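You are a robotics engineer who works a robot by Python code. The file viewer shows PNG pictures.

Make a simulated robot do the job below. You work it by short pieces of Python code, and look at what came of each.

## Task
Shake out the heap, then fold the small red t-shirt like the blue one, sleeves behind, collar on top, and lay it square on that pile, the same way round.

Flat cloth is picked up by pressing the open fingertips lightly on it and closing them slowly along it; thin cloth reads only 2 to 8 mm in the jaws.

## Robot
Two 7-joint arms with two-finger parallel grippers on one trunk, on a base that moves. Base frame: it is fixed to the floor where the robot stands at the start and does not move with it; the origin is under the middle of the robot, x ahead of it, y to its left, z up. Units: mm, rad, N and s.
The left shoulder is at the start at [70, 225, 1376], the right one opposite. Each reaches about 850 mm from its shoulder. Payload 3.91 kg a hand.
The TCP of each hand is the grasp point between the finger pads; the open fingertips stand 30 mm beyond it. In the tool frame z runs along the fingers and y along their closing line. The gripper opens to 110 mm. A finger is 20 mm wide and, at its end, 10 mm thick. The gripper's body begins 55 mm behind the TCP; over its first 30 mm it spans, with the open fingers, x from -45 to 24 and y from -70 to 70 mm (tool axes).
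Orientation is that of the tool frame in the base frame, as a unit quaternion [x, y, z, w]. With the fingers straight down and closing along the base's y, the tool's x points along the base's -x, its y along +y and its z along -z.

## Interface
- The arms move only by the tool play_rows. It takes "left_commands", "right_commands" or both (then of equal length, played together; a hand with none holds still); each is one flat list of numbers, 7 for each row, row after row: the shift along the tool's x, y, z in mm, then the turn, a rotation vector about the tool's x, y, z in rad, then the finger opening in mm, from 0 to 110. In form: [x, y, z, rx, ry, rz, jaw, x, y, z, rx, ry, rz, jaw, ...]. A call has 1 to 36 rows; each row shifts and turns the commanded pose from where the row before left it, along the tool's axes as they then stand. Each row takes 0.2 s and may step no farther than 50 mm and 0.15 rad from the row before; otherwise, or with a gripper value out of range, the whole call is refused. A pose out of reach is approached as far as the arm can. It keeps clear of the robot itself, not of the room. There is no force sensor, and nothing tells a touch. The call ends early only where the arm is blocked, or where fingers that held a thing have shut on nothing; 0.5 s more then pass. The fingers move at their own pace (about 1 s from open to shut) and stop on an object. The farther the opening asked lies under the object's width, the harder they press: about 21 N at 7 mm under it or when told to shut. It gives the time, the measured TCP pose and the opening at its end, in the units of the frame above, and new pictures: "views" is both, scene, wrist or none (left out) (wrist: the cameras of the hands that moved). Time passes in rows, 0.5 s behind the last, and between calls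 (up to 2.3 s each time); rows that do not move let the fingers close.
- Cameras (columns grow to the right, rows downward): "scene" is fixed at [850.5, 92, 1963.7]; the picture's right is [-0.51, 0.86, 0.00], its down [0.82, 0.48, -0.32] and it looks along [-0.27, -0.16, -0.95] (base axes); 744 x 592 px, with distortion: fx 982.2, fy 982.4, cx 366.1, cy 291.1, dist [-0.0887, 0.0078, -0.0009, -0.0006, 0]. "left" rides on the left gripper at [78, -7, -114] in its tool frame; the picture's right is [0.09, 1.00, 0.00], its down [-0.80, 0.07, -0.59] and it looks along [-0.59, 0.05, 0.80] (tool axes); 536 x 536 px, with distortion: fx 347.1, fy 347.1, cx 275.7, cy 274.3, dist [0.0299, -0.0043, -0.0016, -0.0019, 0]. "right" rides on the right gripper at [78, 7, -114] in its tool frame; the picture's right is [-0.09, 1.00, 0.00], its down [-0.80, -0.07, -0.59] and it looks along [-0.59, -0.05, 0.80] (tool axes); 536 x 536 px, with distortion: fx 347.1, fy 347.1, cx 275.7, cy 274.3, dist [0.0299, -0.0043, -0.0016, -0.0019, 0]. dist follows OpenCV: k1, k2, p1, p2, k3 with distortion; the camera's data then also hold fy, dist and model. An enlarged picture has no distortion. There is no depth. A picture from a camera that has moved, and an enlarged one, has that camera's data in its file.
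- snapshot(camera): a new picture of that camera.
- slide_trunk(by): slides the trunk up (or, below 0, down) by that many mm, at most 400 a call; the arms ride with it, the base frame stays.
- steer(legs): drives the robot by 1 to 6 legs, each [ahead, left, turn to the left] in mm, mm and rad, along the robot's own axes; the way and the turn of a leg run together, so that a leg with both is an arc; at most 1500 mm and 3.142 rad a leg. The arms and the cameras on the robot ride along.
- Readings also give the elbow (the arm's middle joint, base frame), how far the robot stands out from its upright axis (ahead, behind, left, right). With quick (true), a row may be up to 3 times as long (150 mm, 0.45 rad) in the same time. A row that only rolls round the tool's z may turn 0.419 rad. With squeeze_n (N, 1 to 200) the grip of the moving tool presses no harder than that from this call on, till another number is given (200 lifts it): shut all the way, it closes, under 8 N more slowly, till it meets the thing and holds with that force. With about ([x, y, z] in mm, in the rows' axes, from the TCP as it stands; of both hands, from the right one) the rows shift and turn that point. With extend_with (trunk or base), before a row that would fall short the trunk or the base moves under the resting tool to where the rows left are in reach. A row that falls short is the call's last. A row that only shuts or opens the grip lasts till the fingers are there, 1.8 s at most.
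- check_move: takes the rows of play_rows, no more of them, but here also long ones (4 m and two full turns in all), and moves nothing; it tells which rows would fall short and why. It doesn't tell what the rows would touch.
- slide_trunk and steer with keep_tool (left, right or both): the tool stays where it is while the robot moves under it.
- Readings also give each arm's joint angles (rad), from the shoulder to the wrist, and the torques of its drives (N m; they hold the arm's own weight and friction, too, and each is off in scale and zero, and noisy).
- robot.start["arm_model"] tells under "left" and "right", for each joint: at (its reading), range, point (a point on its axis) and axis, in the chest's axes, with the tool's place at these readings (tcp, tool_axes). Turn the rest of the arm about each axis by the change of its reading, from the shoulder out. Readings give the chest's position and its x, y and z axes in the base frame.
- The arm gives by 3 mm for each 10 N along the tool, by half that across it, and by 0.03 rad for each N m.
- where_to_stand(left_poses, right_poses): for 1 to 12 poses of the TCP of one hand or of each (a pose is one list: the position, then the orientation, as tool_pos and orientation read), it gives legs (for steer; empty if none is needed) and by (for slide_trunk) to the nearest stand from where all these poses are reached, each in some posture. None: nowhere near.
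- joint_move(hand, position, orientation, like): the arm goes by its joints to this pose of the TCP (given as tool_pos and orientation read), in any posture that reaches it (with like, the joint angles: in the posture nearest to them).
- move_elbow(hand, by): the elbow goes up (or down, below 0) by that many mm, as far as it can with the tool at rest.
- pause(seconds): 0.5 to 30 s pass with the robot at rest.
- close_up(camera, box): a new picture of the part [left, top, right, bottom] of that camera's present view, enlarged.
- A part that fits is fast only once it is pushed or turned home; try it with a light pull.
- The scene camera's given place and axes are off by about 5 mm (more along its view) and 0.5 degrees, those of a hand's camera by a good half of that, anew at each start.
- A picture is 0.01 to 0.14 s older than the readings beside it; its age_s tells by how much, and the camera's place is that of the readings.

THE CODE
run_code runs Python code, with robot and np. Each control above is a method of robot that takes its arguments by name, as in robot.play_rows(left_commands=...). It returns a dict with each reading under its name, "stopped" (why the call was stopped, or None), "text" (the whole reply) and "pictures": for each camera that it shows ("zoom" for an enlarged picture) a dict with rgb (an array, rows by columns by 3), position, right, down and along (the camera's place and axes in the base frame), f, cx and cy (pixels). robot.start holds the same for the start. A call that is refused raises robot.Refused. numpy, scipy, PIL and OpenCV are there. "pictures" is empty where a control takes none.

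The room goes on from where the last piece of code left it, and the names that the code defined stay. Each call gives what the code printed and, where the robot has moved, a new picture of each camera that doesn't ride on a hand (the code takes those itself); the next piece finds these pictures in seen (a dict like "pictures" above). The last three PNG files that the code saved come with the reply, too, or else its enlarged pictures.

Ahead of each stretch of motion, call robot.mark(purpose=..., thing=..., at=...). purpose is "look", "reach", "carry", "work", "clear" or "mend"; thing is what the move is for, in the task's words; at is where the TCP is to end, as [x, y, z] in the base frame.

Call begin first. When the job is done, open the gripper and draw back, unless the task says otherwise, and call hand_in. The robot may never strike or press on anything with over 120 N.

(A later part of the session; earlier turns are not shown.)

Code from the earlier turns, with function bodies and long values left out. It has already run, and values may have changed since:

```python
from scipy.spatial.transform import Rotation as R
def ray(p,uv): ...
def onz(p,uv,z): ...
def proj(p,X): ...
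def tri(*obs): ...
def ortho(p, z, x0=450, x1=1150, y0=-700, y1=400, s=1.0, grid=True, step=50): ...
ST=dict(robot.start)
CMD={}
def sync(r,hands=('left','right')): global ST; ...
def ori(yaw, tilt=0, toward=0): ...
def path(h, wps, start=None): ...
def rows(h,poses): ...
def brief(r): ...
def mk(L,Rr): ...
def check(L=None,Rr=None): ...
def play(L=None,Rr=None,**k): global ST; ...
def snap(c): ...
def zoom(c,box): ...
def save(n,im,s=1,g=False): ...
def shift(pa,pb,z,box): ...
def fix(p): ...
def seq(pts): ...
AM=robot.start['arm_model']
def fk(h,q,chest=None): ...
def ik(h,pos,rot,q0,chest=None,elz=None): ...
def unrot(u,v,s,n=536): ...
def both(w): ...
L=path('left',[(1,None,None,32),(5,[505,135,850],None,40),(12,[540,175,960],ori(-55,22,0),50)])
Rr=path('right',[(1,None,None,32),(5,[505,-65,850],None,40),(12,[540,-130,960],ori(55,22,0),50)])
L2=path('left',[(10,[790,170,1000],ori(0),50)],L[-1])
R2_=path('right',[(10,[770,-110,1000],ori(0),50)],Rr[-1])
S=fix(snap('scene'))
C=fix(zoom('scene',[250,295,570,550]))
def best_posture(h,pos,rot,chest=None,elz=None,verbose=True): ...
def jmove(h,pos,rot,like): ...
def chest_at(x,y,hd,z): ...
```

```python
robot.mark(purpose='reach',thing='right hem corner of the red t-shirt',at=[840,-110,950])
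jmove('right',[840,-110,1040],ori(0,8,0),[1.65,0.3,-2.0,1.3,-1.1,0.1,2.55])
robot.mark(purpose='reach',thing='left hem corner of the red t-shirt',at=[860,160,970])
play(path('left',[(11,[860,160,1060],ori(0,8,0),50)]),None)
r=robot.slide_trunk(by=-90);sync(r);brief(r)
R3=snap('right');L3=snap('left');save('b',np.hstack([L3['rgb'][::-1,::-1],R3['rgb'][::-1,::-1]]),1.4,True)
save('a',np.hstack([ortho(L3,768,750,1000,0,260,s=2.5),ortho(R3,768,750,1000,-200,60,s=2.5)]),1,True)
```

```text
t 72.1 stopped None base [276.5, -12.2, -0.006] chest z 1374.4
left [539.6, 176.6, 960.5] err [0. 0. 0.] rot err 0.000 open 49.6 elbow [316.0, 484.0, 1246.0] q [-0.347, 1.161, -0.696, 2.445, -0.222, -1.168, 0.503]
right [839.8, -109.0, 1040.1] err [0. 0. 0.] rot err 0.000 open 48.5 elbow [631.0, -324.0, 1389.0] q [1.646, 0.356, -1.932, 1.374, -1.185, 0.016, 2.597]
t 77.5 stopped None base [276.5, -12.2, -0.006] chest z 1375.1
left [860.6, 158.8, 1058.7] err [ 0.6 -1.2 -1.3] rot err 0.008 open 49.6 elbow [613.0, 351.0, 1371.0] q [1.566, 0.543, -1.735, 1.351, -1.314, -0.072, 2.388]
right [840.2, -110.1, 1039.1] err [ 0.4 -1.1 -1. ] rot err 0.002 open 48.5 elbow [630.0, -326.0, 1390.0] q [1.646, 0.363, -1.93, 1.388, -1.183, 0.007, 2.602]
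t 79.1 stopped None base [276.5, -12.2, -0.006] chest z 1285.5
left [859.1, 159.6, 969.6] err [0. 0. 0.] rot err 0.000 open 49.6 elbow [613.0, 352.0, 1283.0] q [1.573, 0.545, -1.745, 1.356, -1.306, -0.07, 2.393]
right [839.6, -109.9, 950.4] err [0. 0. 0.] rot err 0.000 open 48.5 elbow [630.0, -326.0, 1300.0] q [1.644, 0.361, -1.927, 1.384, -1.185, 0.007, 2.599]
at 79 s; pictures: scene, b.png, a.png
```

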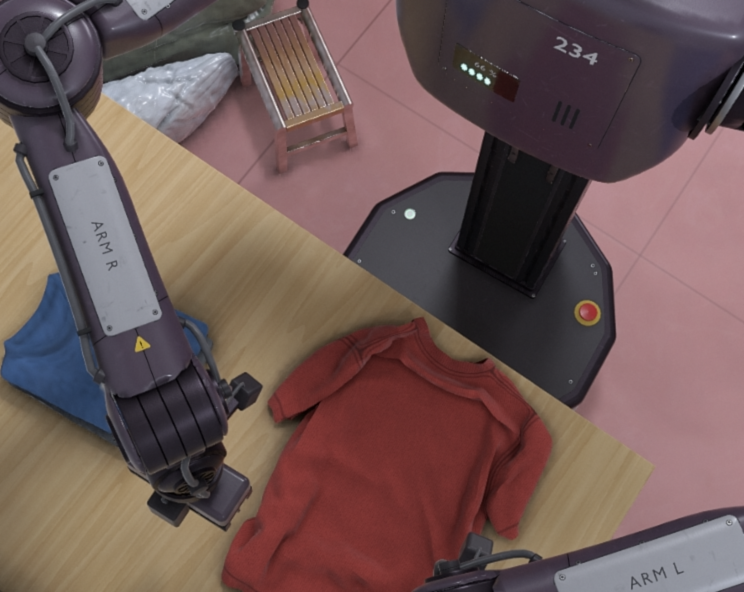

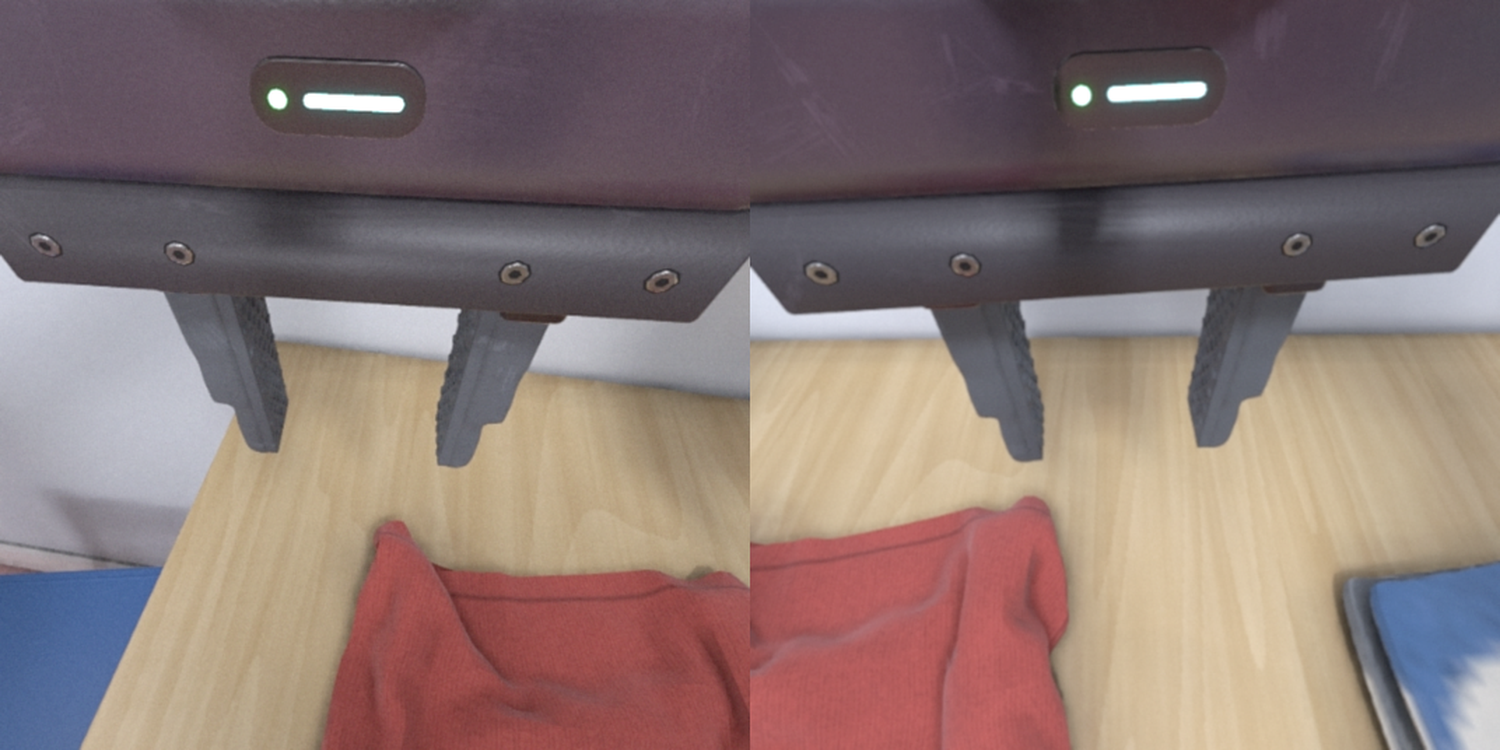

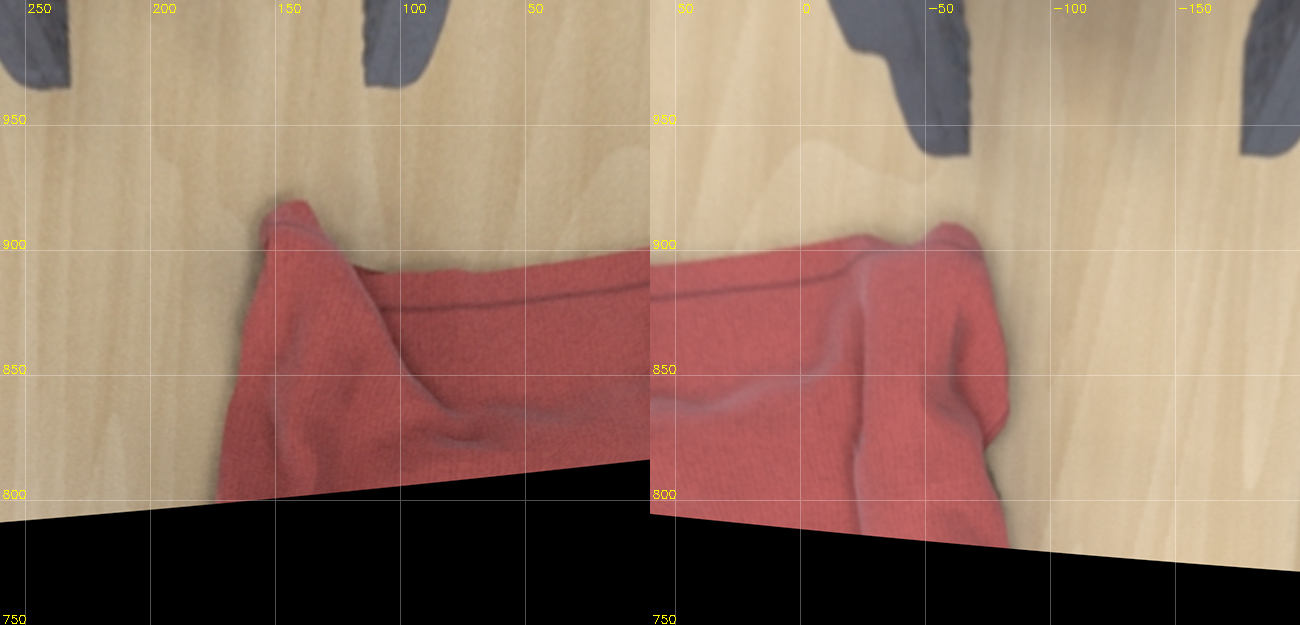

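```python
ZA=zoom('left',[130,0,310,180]);ZB=zoom('right',[270,20,450,200])
save('a',ZA['rgb'][::-1,::-1],1.8,True);save('b',ZB['rgb'][::-1,::-1],1.8,True)
ZC=fix(zoom('scene',[200,492,325,592]));save('c',ZC,1.4,True)
```

```text
at 79 s; pictures: a.png, b.png, c.png
```

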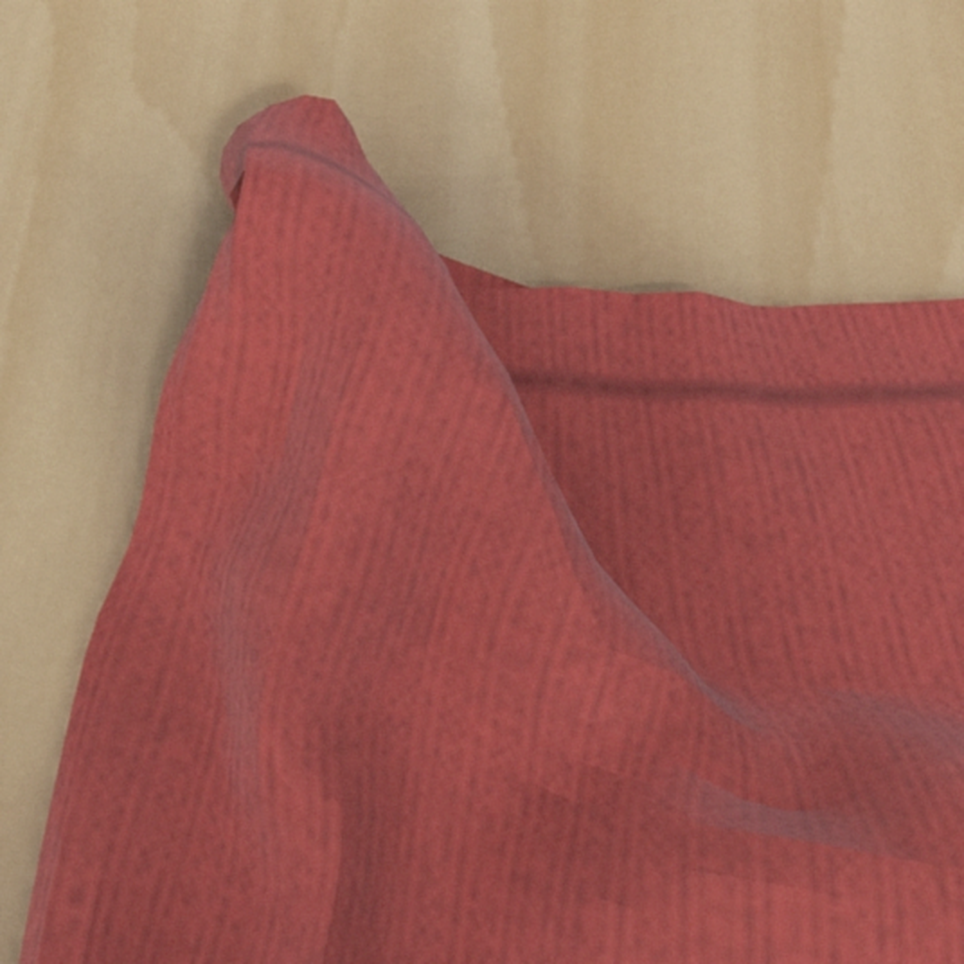

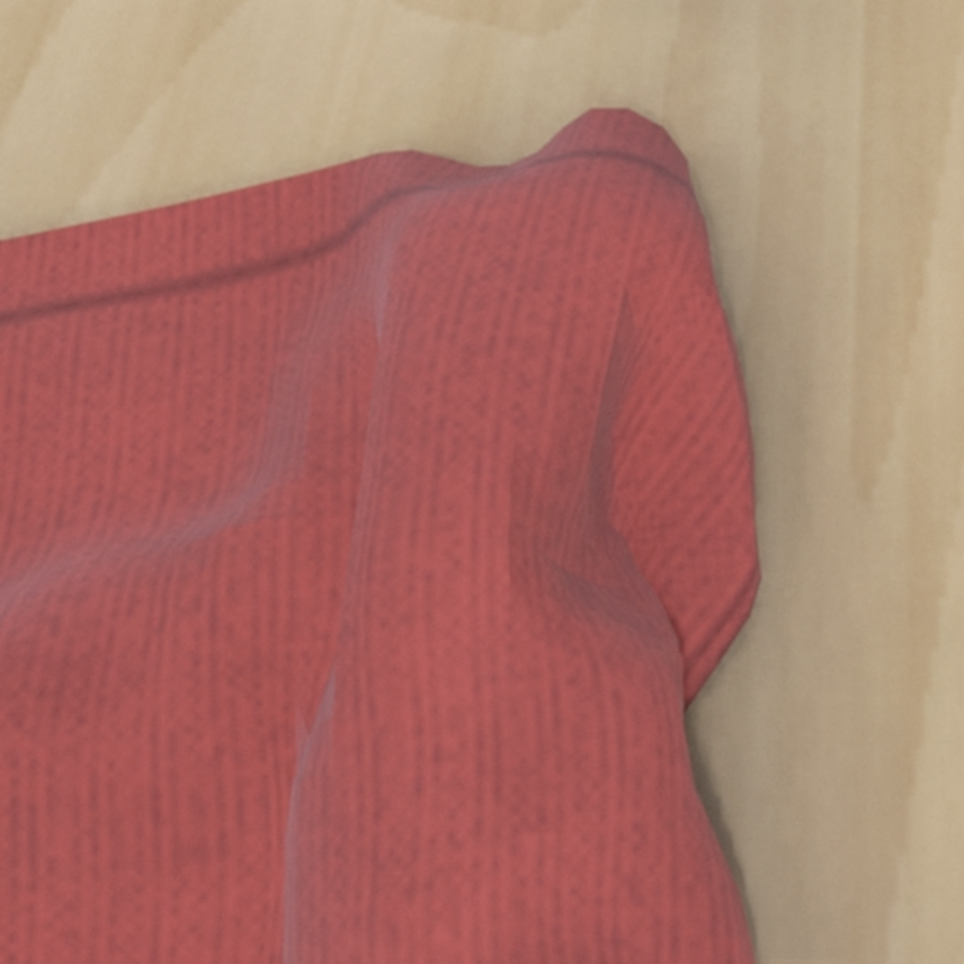

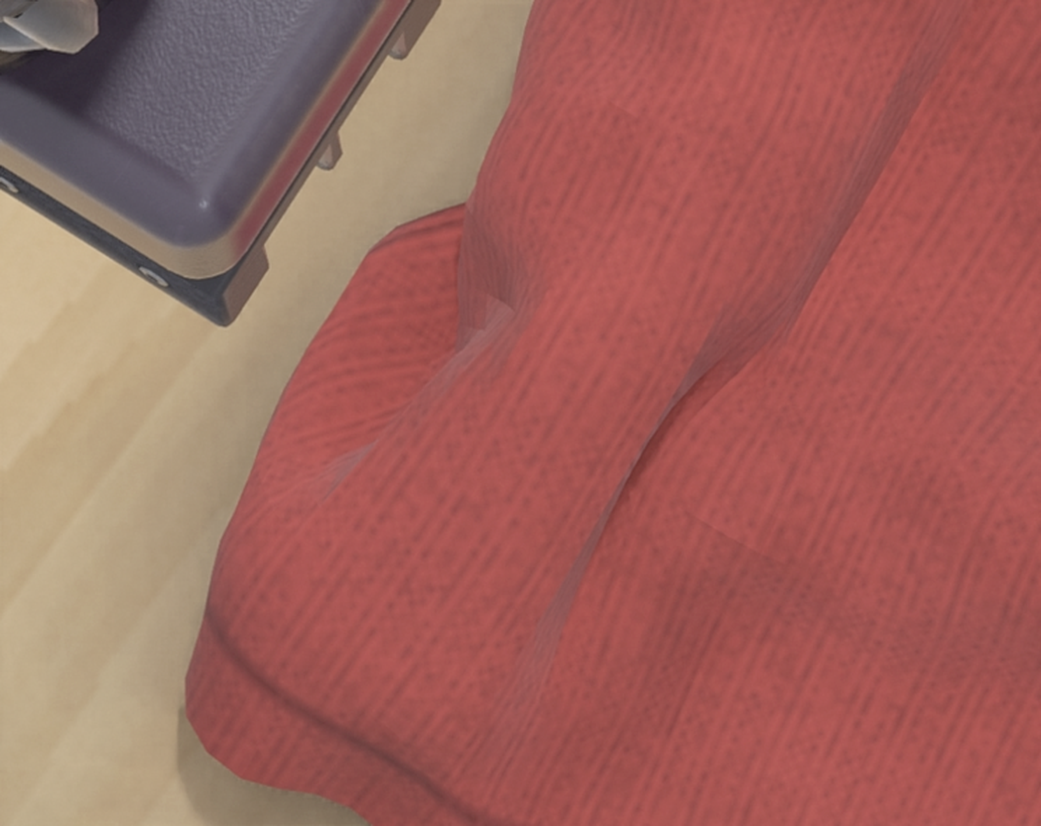

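```python
ZD=fix(zoom('scene',[315,305,440,405]));ZE=fix(zoom('scene',[450,350,575,450]))
save('a',ortho(ZD,775,490,640,-130,20,s=6,step=20),1,True);save('b',ortho(ZE,775,490,640,60,210,s=6,step=20),1,True)
```

```text
at 79 s; pictures: a.png, b.png
```

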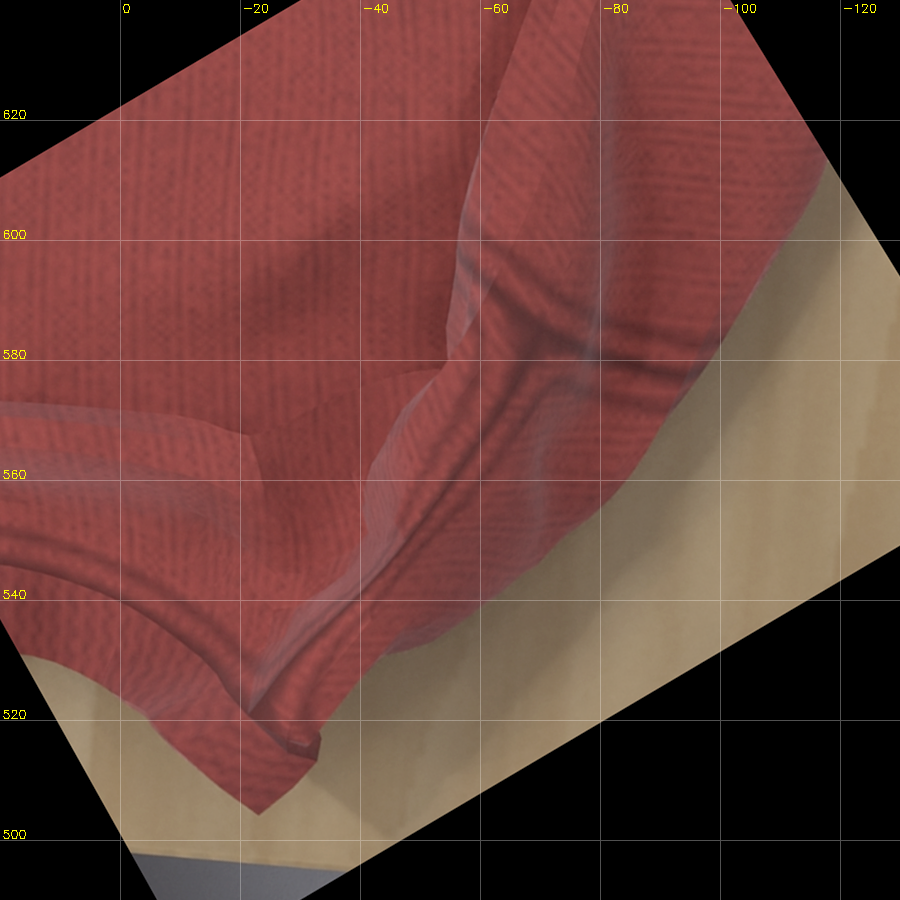

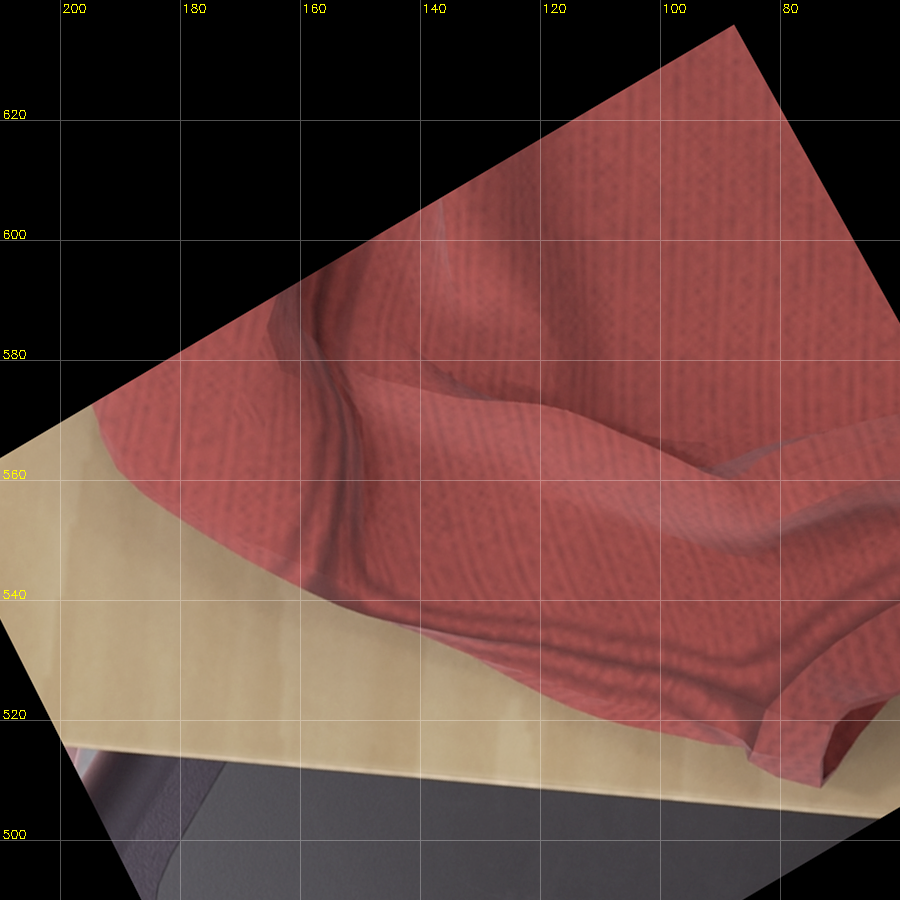

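```python
L=path('left',[(9,[690,190,950],ori(-55),46),(18,[548,155,865],ori(-110),42)])
Rr=path('right',[(9,[700,-110,940],ori(71),44),(18,[578,-64,870],ori(142),40)])
c=check(L,Rr)
if 'short' not in c['text']:
    robot.mark(purpose='mend',thing='both shoulders of the red t-shirt, to lay it again',at=[548,155,865])
    play(L,Rr)
    ZA=zoom('left',[170,70,380,280]);ZB=zoom('right',[170,70,380,280])
    save('a',ZA,1.8,True);save('b',ZB,1.8,True)
```

```text
left_commands 18 max step 21.2 turn 0.108
right_commands 18 max step 18.4 turn 0.138
every row is in reach
t 83.9 stopped None base [276.5, -12.2, -0.006] chest z 1285.7
left [549.7, 155.4, 864.4] err [ 1.7  0.4 -0.6] rot err 0.004 open 43.7 elbow [563.0, 418.0, 1248.0] q [1.443, 0.806, -2.115, 2.25, -1.101, -0.463, 1.016]
right [578.5, -62.3, 868.9] err [ 0.5  1.7 -1.1] rot err 0.002 open 39.6 elbow [640.0, -283.0, 1305.0] q [1.677, 0.206, -2.251, 2.053, -0.932, -0.195, 0.838]
at 84 s; pictures: scene, a.png, b.png
```

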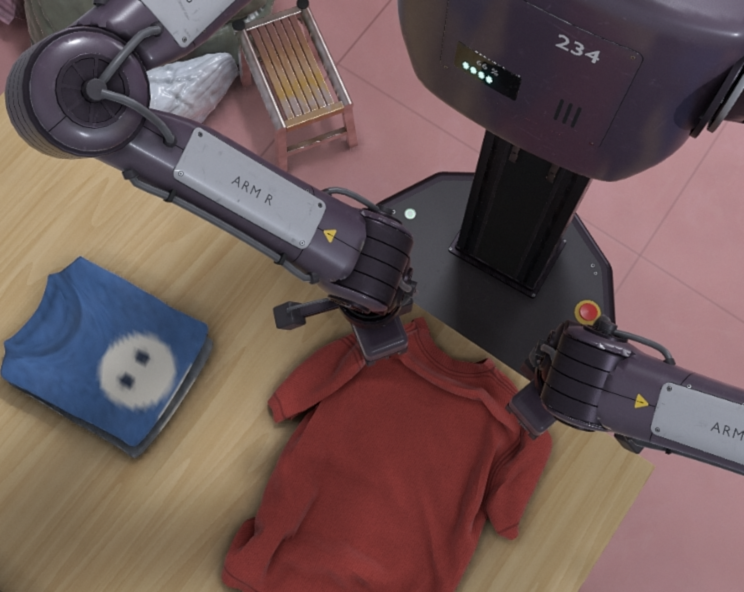

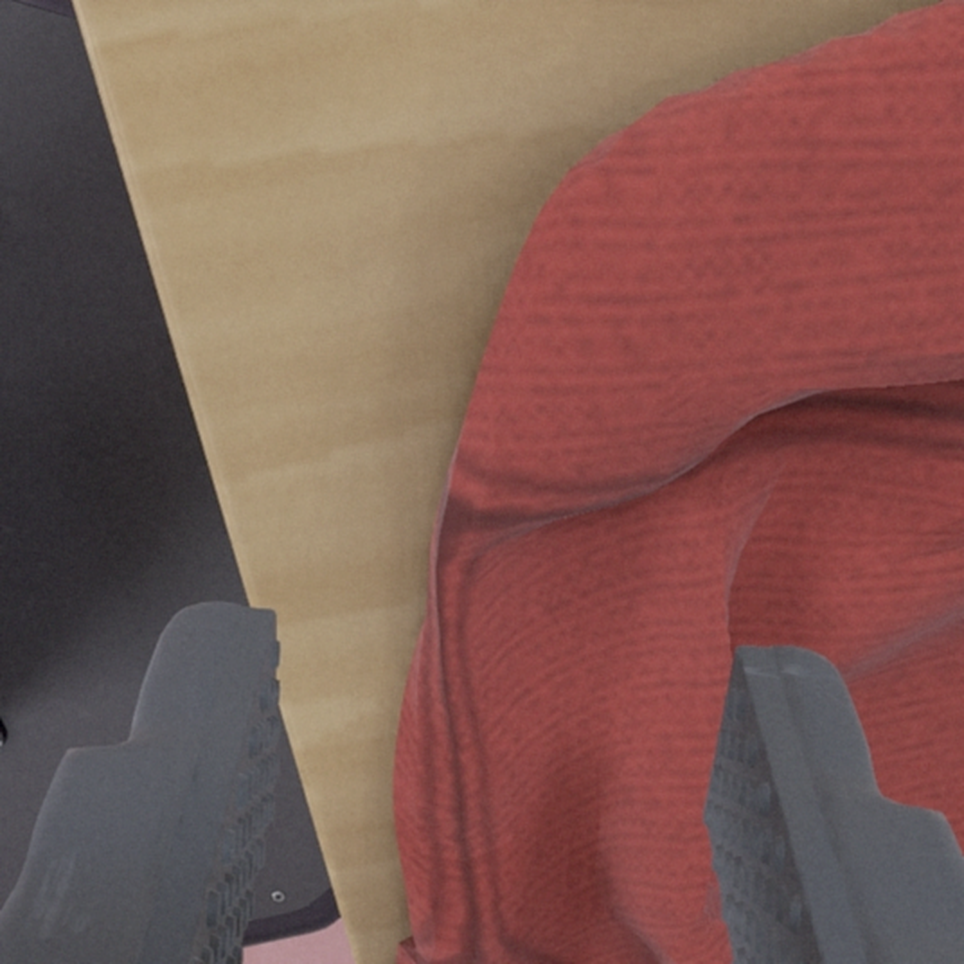

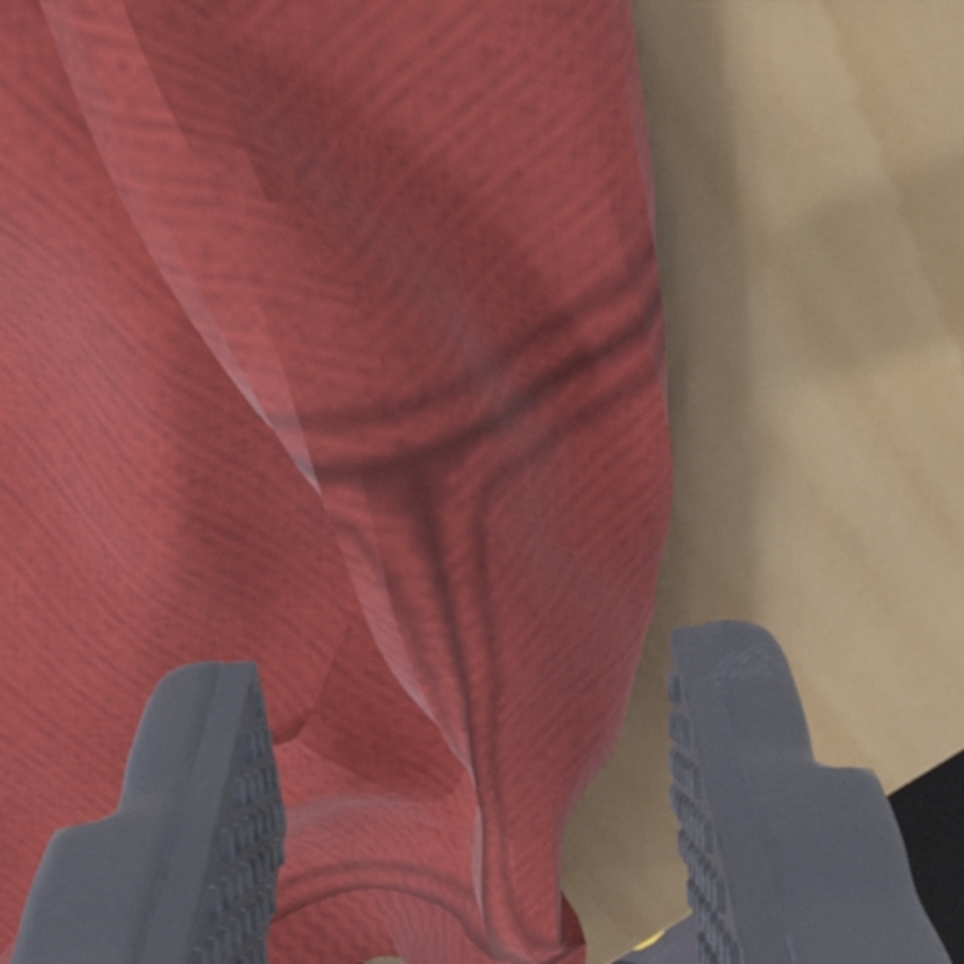

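```python
def oa(u,v): return proj(ZD,[640-v/6,20-u/6,775])[0]
def ob(u,v): return proj(ZE,[640-v/6,210-u/6,775])[0]
print('R junction',tri((ZD,oa(540,345)),(ZB,(420/1.8,465/1.8))))
print('R back edge',tri((ZD,oa(458,252)),(ZB,(312/1.8,472/1.8))))
print('R front edge',tri((ZD,oa(695,372)),(ZB,(660/1.8,305/1.8))))
print('R collar',tri((ZD,oa(250,708)),(ZB,(505/1.8,950/1.8))))
print('L junction',tri((ZE,ob(335,600)),(ZA,(450/1.8,520/1.8))))
print('L collar',tri((ZE,ob(760,715)),(ZA,(455/1.8,960/1.8))))
print('L sleeve corner',tri((ZE,ob(118,470)),(ZA,(572/1.8,170/1.8))))
print('table edge',onz(ZA,[(100/1.8,75/1.8),(230/1.8,520/1.8)],764))
```

```text
R junction (array([590.8549097 , -65.88072256, 802.73694627]), [np.float64(1.9273714599246397), np.float64(1.9273714599247211)])
R back edge (array([600.70458009, -53.688727  , 794.43251372]), [np.float64(1.495271277568692), np.float64(1.495271277568851)])
R front edge (array([580.06538932, -94.97504239, 778.63406152]), [np.float64(1.1457006060281854), np.float64(1.1457006060283434)])
R collar (array([527.15147937, -19.67071874, 790.47821701]), [np.float64(0.8192679537368677), np.float64(0.8192679537368477)])
L junction (array([542.7970984 , 154.63163432, 778.28522385]), [np.float64(1.9000258823349594), np.float64(1.9000258823348588)])
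L collar (array([523.40281403,  83.60601809, 775.94405216]), [np.float64(2.171106408311612), np.float64(2.171106408311662)])
L sleeve corner (array([566.97980188, 191.54848131, 786.57324904]), [np.float64(3.1386888700669013), np.float64(3.138688870066741)])
table edge [[517.43632026 213.7124919  764.        ]
 [513.24959088 157.77970438 764.        ]]
at 84 s; pictures: none, as the robot has not moved
```

```python
def closing(h,p,n=6,dz=0.6,start=None):
    s=CMD[h] if start is None else start
    out=[[np.array(p,float)+[0,0,dz*(i+1)/n],s[1],float(s[2]+(12-s[2])*(i+1)/n)] for i in range(n)]
    return out+[[out[-1][0],s[1],0.]]
L=path('left',[(3,[544,152,810],None,42),(6,[544,152,795],None,42)]);Rr=path('right',[(3,[584,-67,830],None,48),(6,[584,-67,808],None,48)])
L+=closing('left',L[-1][0],start=L[-1]);Rr+=closing('right',Rr[-1][0],start=Rr[-1])
robot.mark(purpose='mend',thing='both shoulders of the red t-shirt, to lay it again',at=[544,152,795])
play(L,Rr)
ZA=zoom('left',[160,90,400,330]);ZB=zoom('right',[160,90,400,330])
save('a',np.hstack([ZA['rgb'],ZB['rgb']]),1.4,True)
```

```text
t 93.2 stopped None base [276.5, -12.2, -0.006] chest z 1285.5
left [545.7, 151.3, 794.7] err [ 1.7 -0.7 -0.9] rot err 0.005 open 2.6 elbow [567.0, 402.0, 1208.0] q [1.283, 0.733, -2.176, 2.063, -0.916, -0.55, 0.867]
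right [585.2, -65.7, 807.8] err [ 1.2  1.3 -0.8] rot err 0.006 open 3.0 elbow [636.0, -292.0, 1242.0] q [1.464, 0.237, -2.248, 1.883, -0.918, -0.309, 0.67]
at 93 s; pictures: scene, a.png
```

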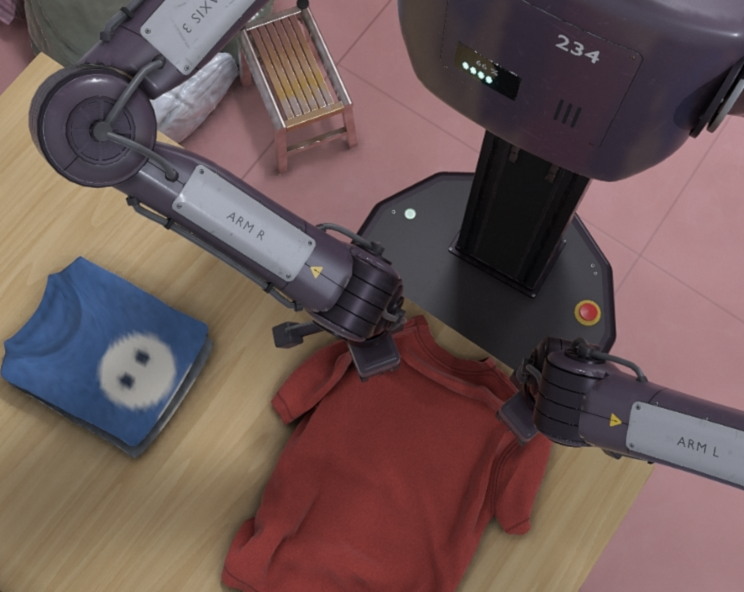

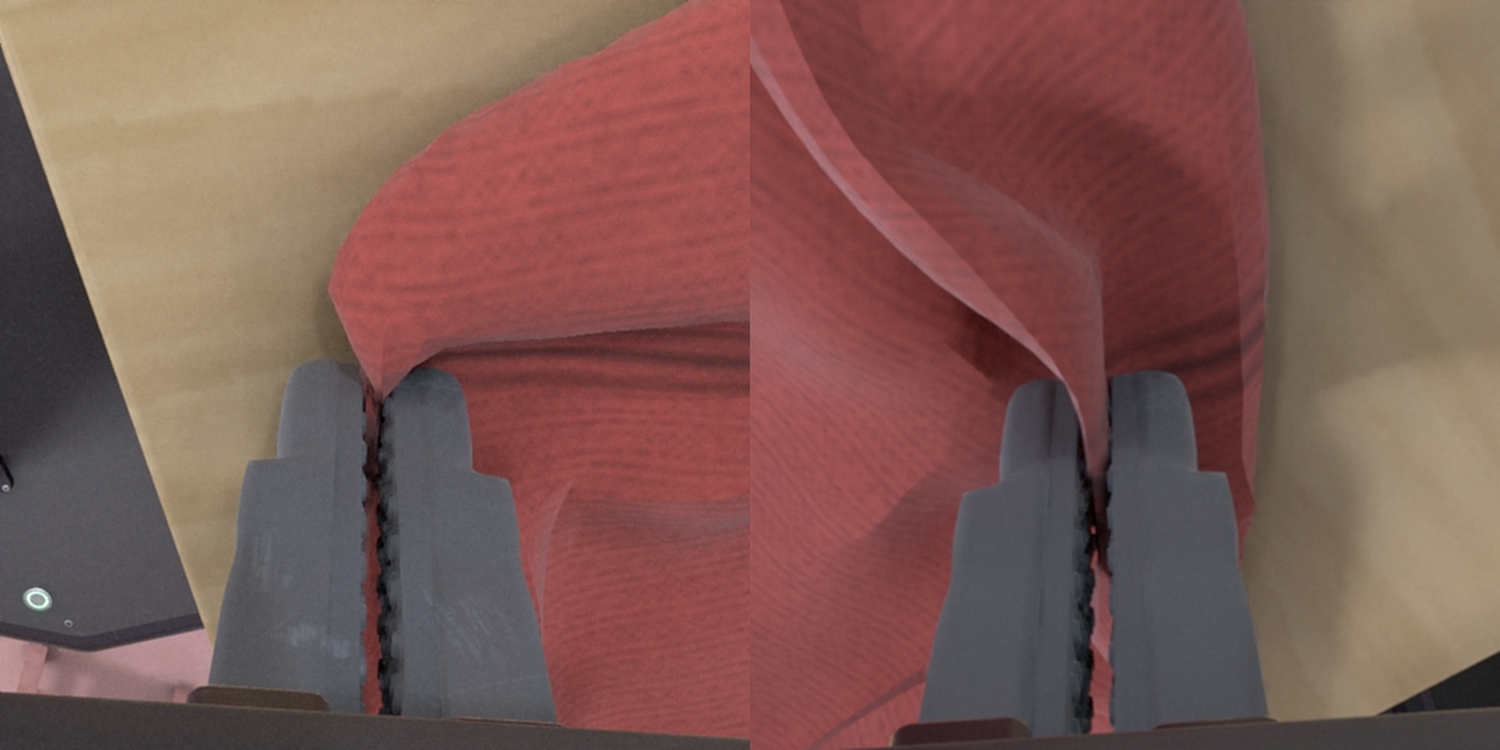

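```python
L=path('left',[(4,[570,150,870],ori(-104,4,0),0),(13,[760,149,1130],ori(-90,18,0),0),(18,[900,149,1205],ori(-90,28,0),0),(23,[995,149,1185],ori(-90,32,0),0)])
Rr=path('right',[(4,[585,-84,875],ori(120,4,0),0),(13,[760,-98,1130],ori(90,18,0),0),(18,[900,-98,1205],ori(90,28,0),0),(23,[995,-98,1185],ori(90,32,0),0)])
tail=lambda y,yaw:[[np.array([x,y,z],float),ori(yaw,t,0),0] for x,z,t in[(850,1100,32),(700,950,38),(600,845,45),(560,805,45)]]
c=check(L+tail(149,-90),Rr+tail(-98,90))
if 'short' not in c['text']:
    robot.mark(purpose='mend',thing='shake out the red t-shirt and lay it again',at=[995,149,1185])
    play(L,Rr)
    R3=snap('right');L3=snap('left');save('b',np.hstack([L3['rgb'],R3['rgb']]),1.4,True)
```

```text
left_commands 27 max step 212.1 turn 0.122
right_commands 27 max step 212.1 turn 0.122
left hand would fall short: row 26 (row 26: joint 3 at its end (1 is at the shoulder); short by 58.0 mm and 0.035 rad; another posture of the arm reaches the last pose; with extend_with the robot looks for a place from which the rows are in reach)
right hand would fall short: row 26, 27 (row 26: joint 3, 5 at its end (1 is at the shoulder); short by 8.0 mm and 0.017 rad; another posture of the arm reaches the last pose; with extend_with the robot looks for a place from which the rows are in reach)
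at 93 s; pictures: scene
```

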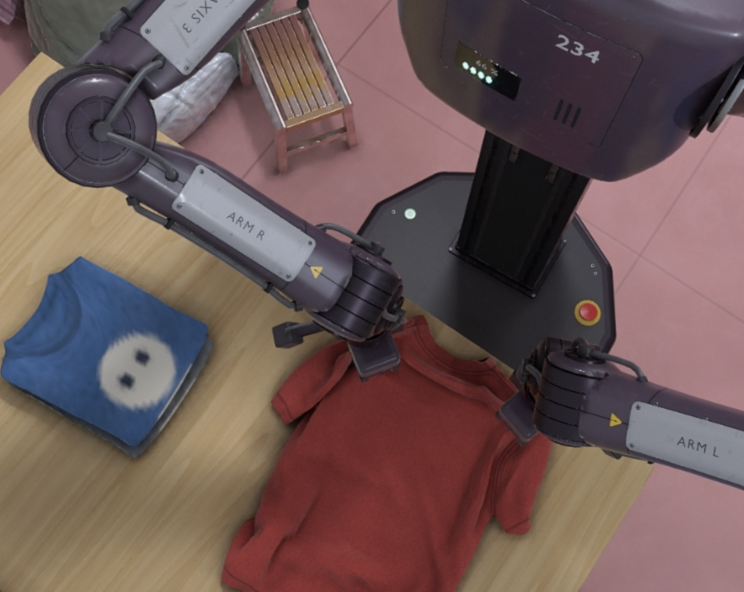

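```python
for tl in [(32,30,30,30),(30,25,20,20),(30,20,10,10)]:
    tail=lambda y,yaw:[[np.array([x,y,z],float),ori(yaw,t,0),0] for (x,z),t in zip([(850,1100),(700,950),(600,845),(560,805)],tl)]
    print(tl);c=check(L+tail(149,-90),Rr+tail(-98,90))
```

```text
(32, 30, 30, 30)
left_commands 27 max step 212.1 turn 0.038
right_commands 27 max step 212.1 turn 0.098
every row is in reach
(30, 25, 20, 20)
left_commands 27 max step 212.1 turn 0.087
right_commands 27 max step 212.1 turn 0.098
every row is in reach
(30, 20, 10, 10)
left_commands 27 max step 212.1 turn 0.175
right_commands 27 max step 212.1 turn 0.175
every row is in reach
at 93 s; pictures: scene
```

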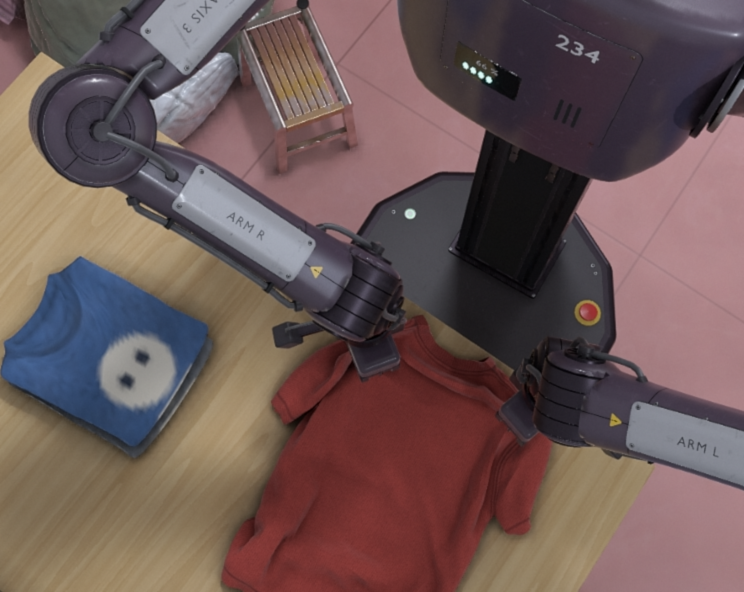

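```python
L=path('left',[(4,[570,150,870],ori(-104,4,0),0),(10,[690,149,1070],ori(-90,12,0),0),(15,[750,149,1200],ori(-90,16,0),0)])
Rr=path('right',[(4,[585,-84,875],ori(120,4,0),0),(10,[690,-98,1070],ori(90,12,0),0),(15,[750,-98,1200],ori(90,16,0),0)])
robot.mark(purpose='mend',thing='shake out the red t-shirt and lay it again',at=[750,149,1200])
play(L,Rr)
if min(ST['left_opening'],ST['right_opening'])>1.5 and not ST['stopped']:
    play(*both([(1,800,1225,18,149,-98),(2,740,1190,14,149,-98),(3,800,1225,18,149,-98),(4,760,1200,16,149,-98)]),quick=True)
R3=snap('right');L3=snap('left');save('b',np.hstack([L3['rgb'],R3['rgb']]),1.4,True)
ZA=fix(zoom('scene',[170,360,610,592]));save('a',ZA,1.6,True)
```

```text
t 97.3 stopped None base [276.5, -12.2, -0.006] chest z 1285.7
left [750.4, 148.7, 1199.1] err [ 0.4 -0.3 -0.9] rot err 0.004 open 2.6 elbow [504.0, 386.0, 1475.0] q [2.485, 0.668, -2.094, 2.011, -1.265, 0.389, 1.274]
right [749.0, -98.4, 1199.8] err [-1.  -0.4 -0.2] rot err 0.002 open 3.0 elbow [531.0, -352.0, 1490.0] q [2.429, 0.456, -2.011, 1.93, -1.232, 0.422, 1.431]
t 99.5 stopped None base [276.5, -12.2, -0.006] chest z 1285.6
left [762.8, 148.6, 1198.4] err [ 2.8 -0.4 -1.6] rot err 0.004 open 2.6 elbow [510.0, 382.0, 1474.0] q [2.464, 0.651, -2.101, 1.963, -1.258, 0.386, 1.246]
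right [761.3, -98.5, 1199.1] err [ 1.3 -0.5 -0.9] rot err 0.004 open 3.0 elbow [534.0, -349.0, 1489.0] q [2.421, 0.442, -2.028, 1.89, -1.222, 0.419, 1.405]
at 102 s; pictures: scene, b.png, a.png
```

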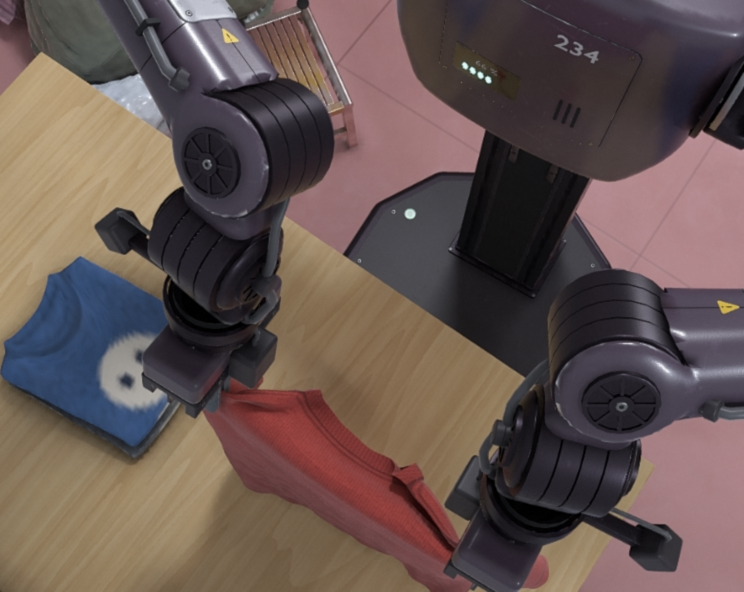

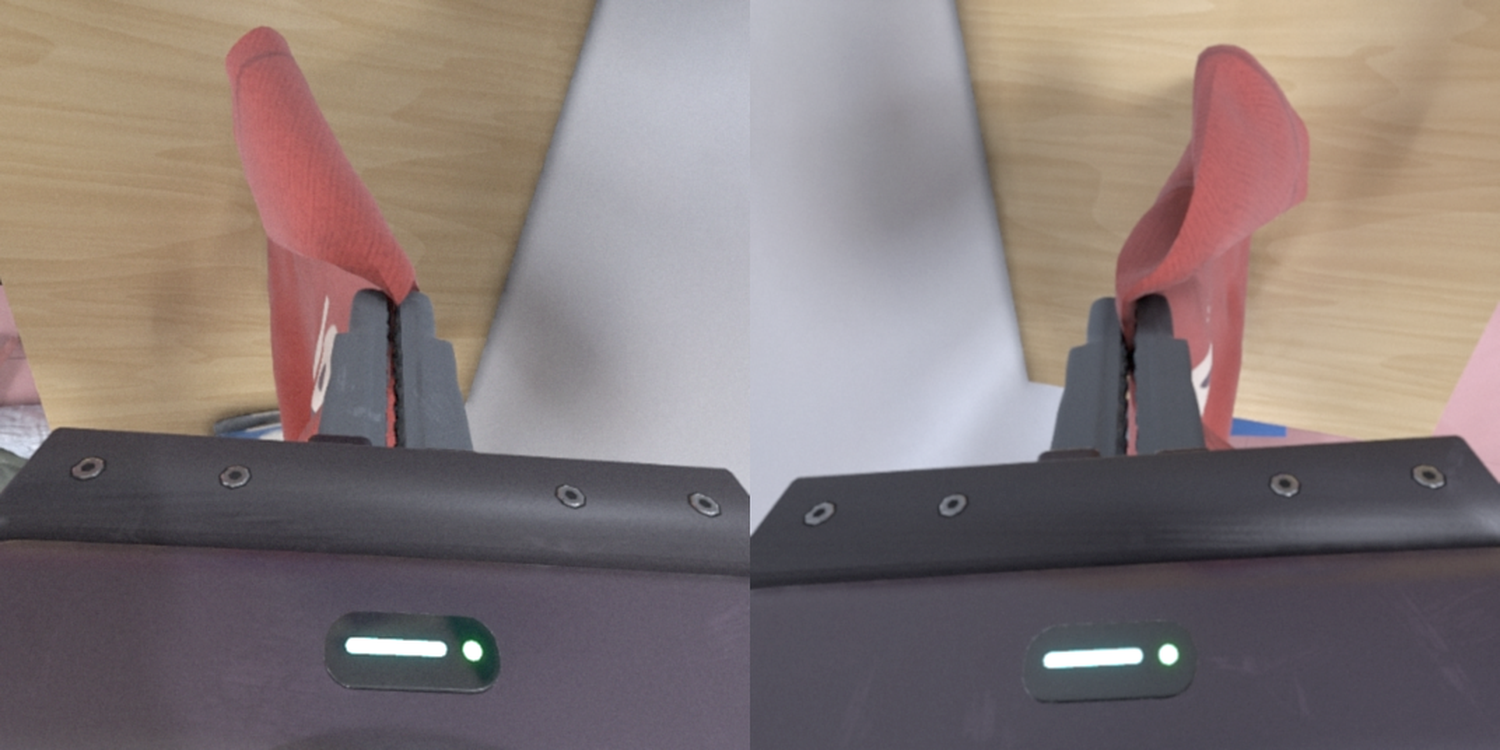

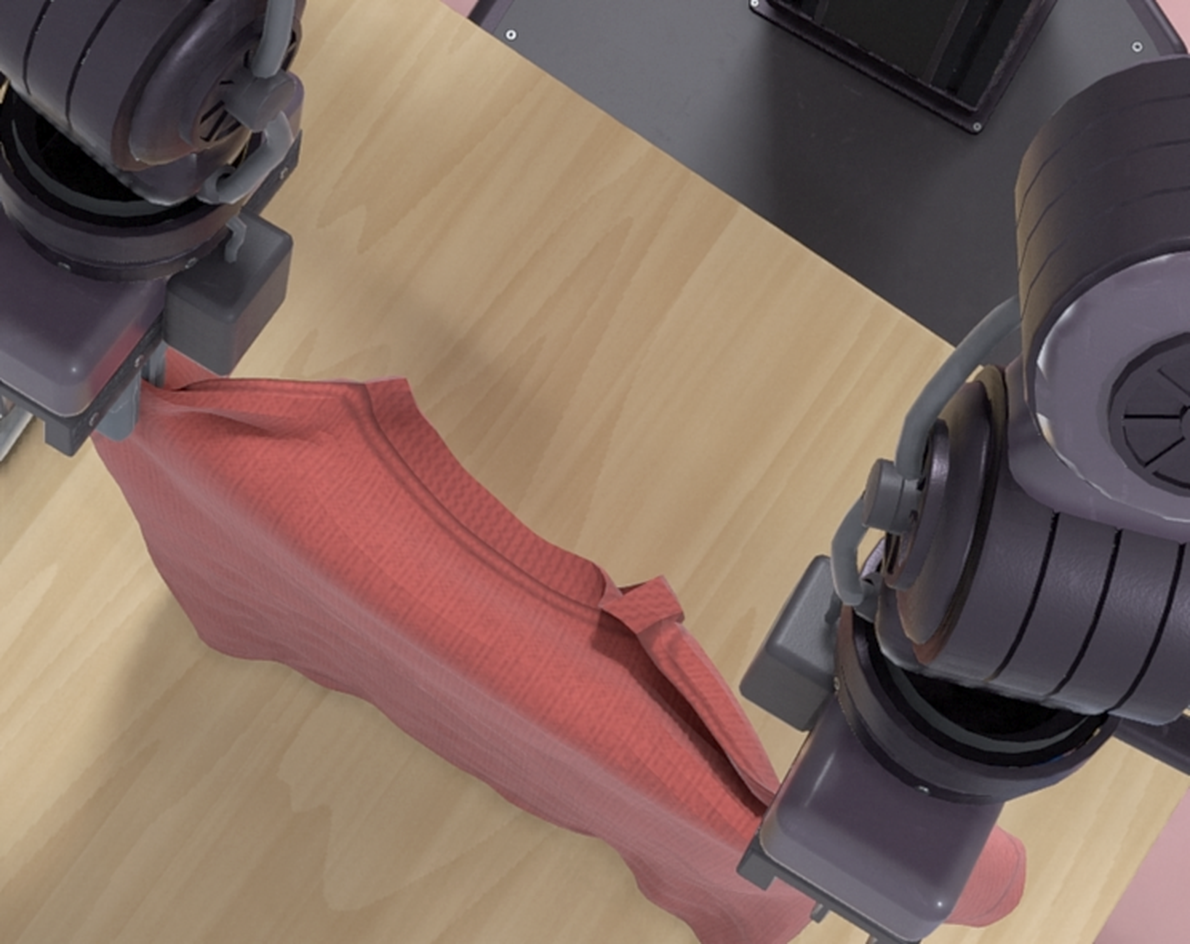

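```python
TH=-5.0;O=np.array([499,24,0.]);U=np.array([np.cos(np.radians(TH)),np.sin(np.radians(TH)),0]);V=np.array([-U[1],U[0],0])
def T(u,v,z): return O+u*U+v*V+np.array([0,0,z])
def toT(P): P=np.array(P)-O;return np.stack([P@U,P@V,P[...,2]],-1)
def both2(w):
    return (path('left',[(i,T(u,hw,z),ori(-90+TH,t,TH),0) for i,u,z,t,hw in w]),path('right',[(i,T(u,-hw,z),ori(90+TH,t,TH),0) for i,u,z,t,hw in w]))
for tl in (30,20,10):
    LAY=[(4,400,1190,24,123.5),(8,500,1152,30,123.5),(14,335,1096,30,123.5),(21,165,950,(30+tl)/2,123.5),(27,25,850,tl,123.5),(29,2,832,tl,123.5),(32,0,805,tl,123.5)]
    L,Rr=both2(LAY);print(tl);c=check(L,Rr)
```

```text
30
left_commands 32 max step 43.6 turn 0.041
right_commands 32 max step 37.2 turn 0.041
left hand would fall short: row 27 (row 27: joint 3 at its end (1 is at the shoulder); short by 19.0 mm and 0.0 rad; another posture of the arm reaches the last pose; with extend_with the robot looks for a place from which the rows are in reach)
right hand would fall short: row 25, 26, 27, 28, 29 (row 25: the arm would meet the robot's body; short by 15.0 mm and 0.0 rad; another posture of the arm reaches the last pose; with extend_with the robot looks for a place from which the rows are in reach)
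20
left_commands 32 max step 43.6 turn 0.041
right_commands 32 max step 37.2 turn 0.041
right hand would fall short: row 28 (row 28: the arm would meet the robot's body; short by 17.0 mm and 0.0 rad; another posture of the arm reaches the last pose; with extend_with the robot looks for a place from which the rows are in reach)
10
left_commands 32 max step 43.6 turn 0.041
right_commands 32 max step 37.2 turn 0.041
every row is in reach
at 103 s; pictures: scene
```

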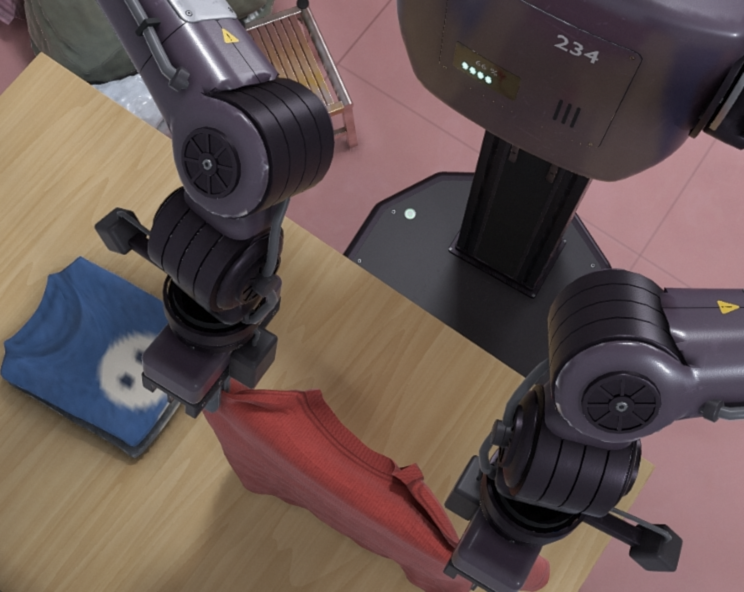

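```python
LAY=[(4,400,1190,24,123.5),(8,500,1152,30,123.5),(14,335,1096,30,123.5),(21,165,950,20,123.5),(27,32,850,10,123.5),(29,10,830,10,123.5),(32,8,804,10,123.5)]
L,Rr=both2(LAY)
robot.mark(purpose='work',thing='lay the red t-shirt flat',at=[float(v) for v in T(8,123.5,804)])
play(L,Rr)
R3=snap('right');L3=snap('left');save('b',np.hstack([L3['rgb'],R3['rgb']]),1.4,True)
S=fix(snap('scene'));save('a',ortho(S,768,400,1000,-350,350,s=1.5))
```

```text
t 110.2 stopped None base [276.5, -12.2, -0.006] chest z 1284.5
left [519.5, 145.9, 803.3] err [ 1.8 -0.4 -0.7] rot err 0.003 open 2.6 elbow [544.0, 420.0, 1192.0] q [1.185, 0.81, -2.185, 2.199, -0.799, -0.873, 1.059]
right [498.4, -97.9, 802.0] err [ 2.2  1.8 -2. ] rot err 0.010 open 3.0 elbow [618.0, -308.0, 1186.0] q [1.269, 0.291, -2.269, 2.114, -1.063, -0.815, 1.869]
at 110 s; pictures: scene, b.png, a.png
```

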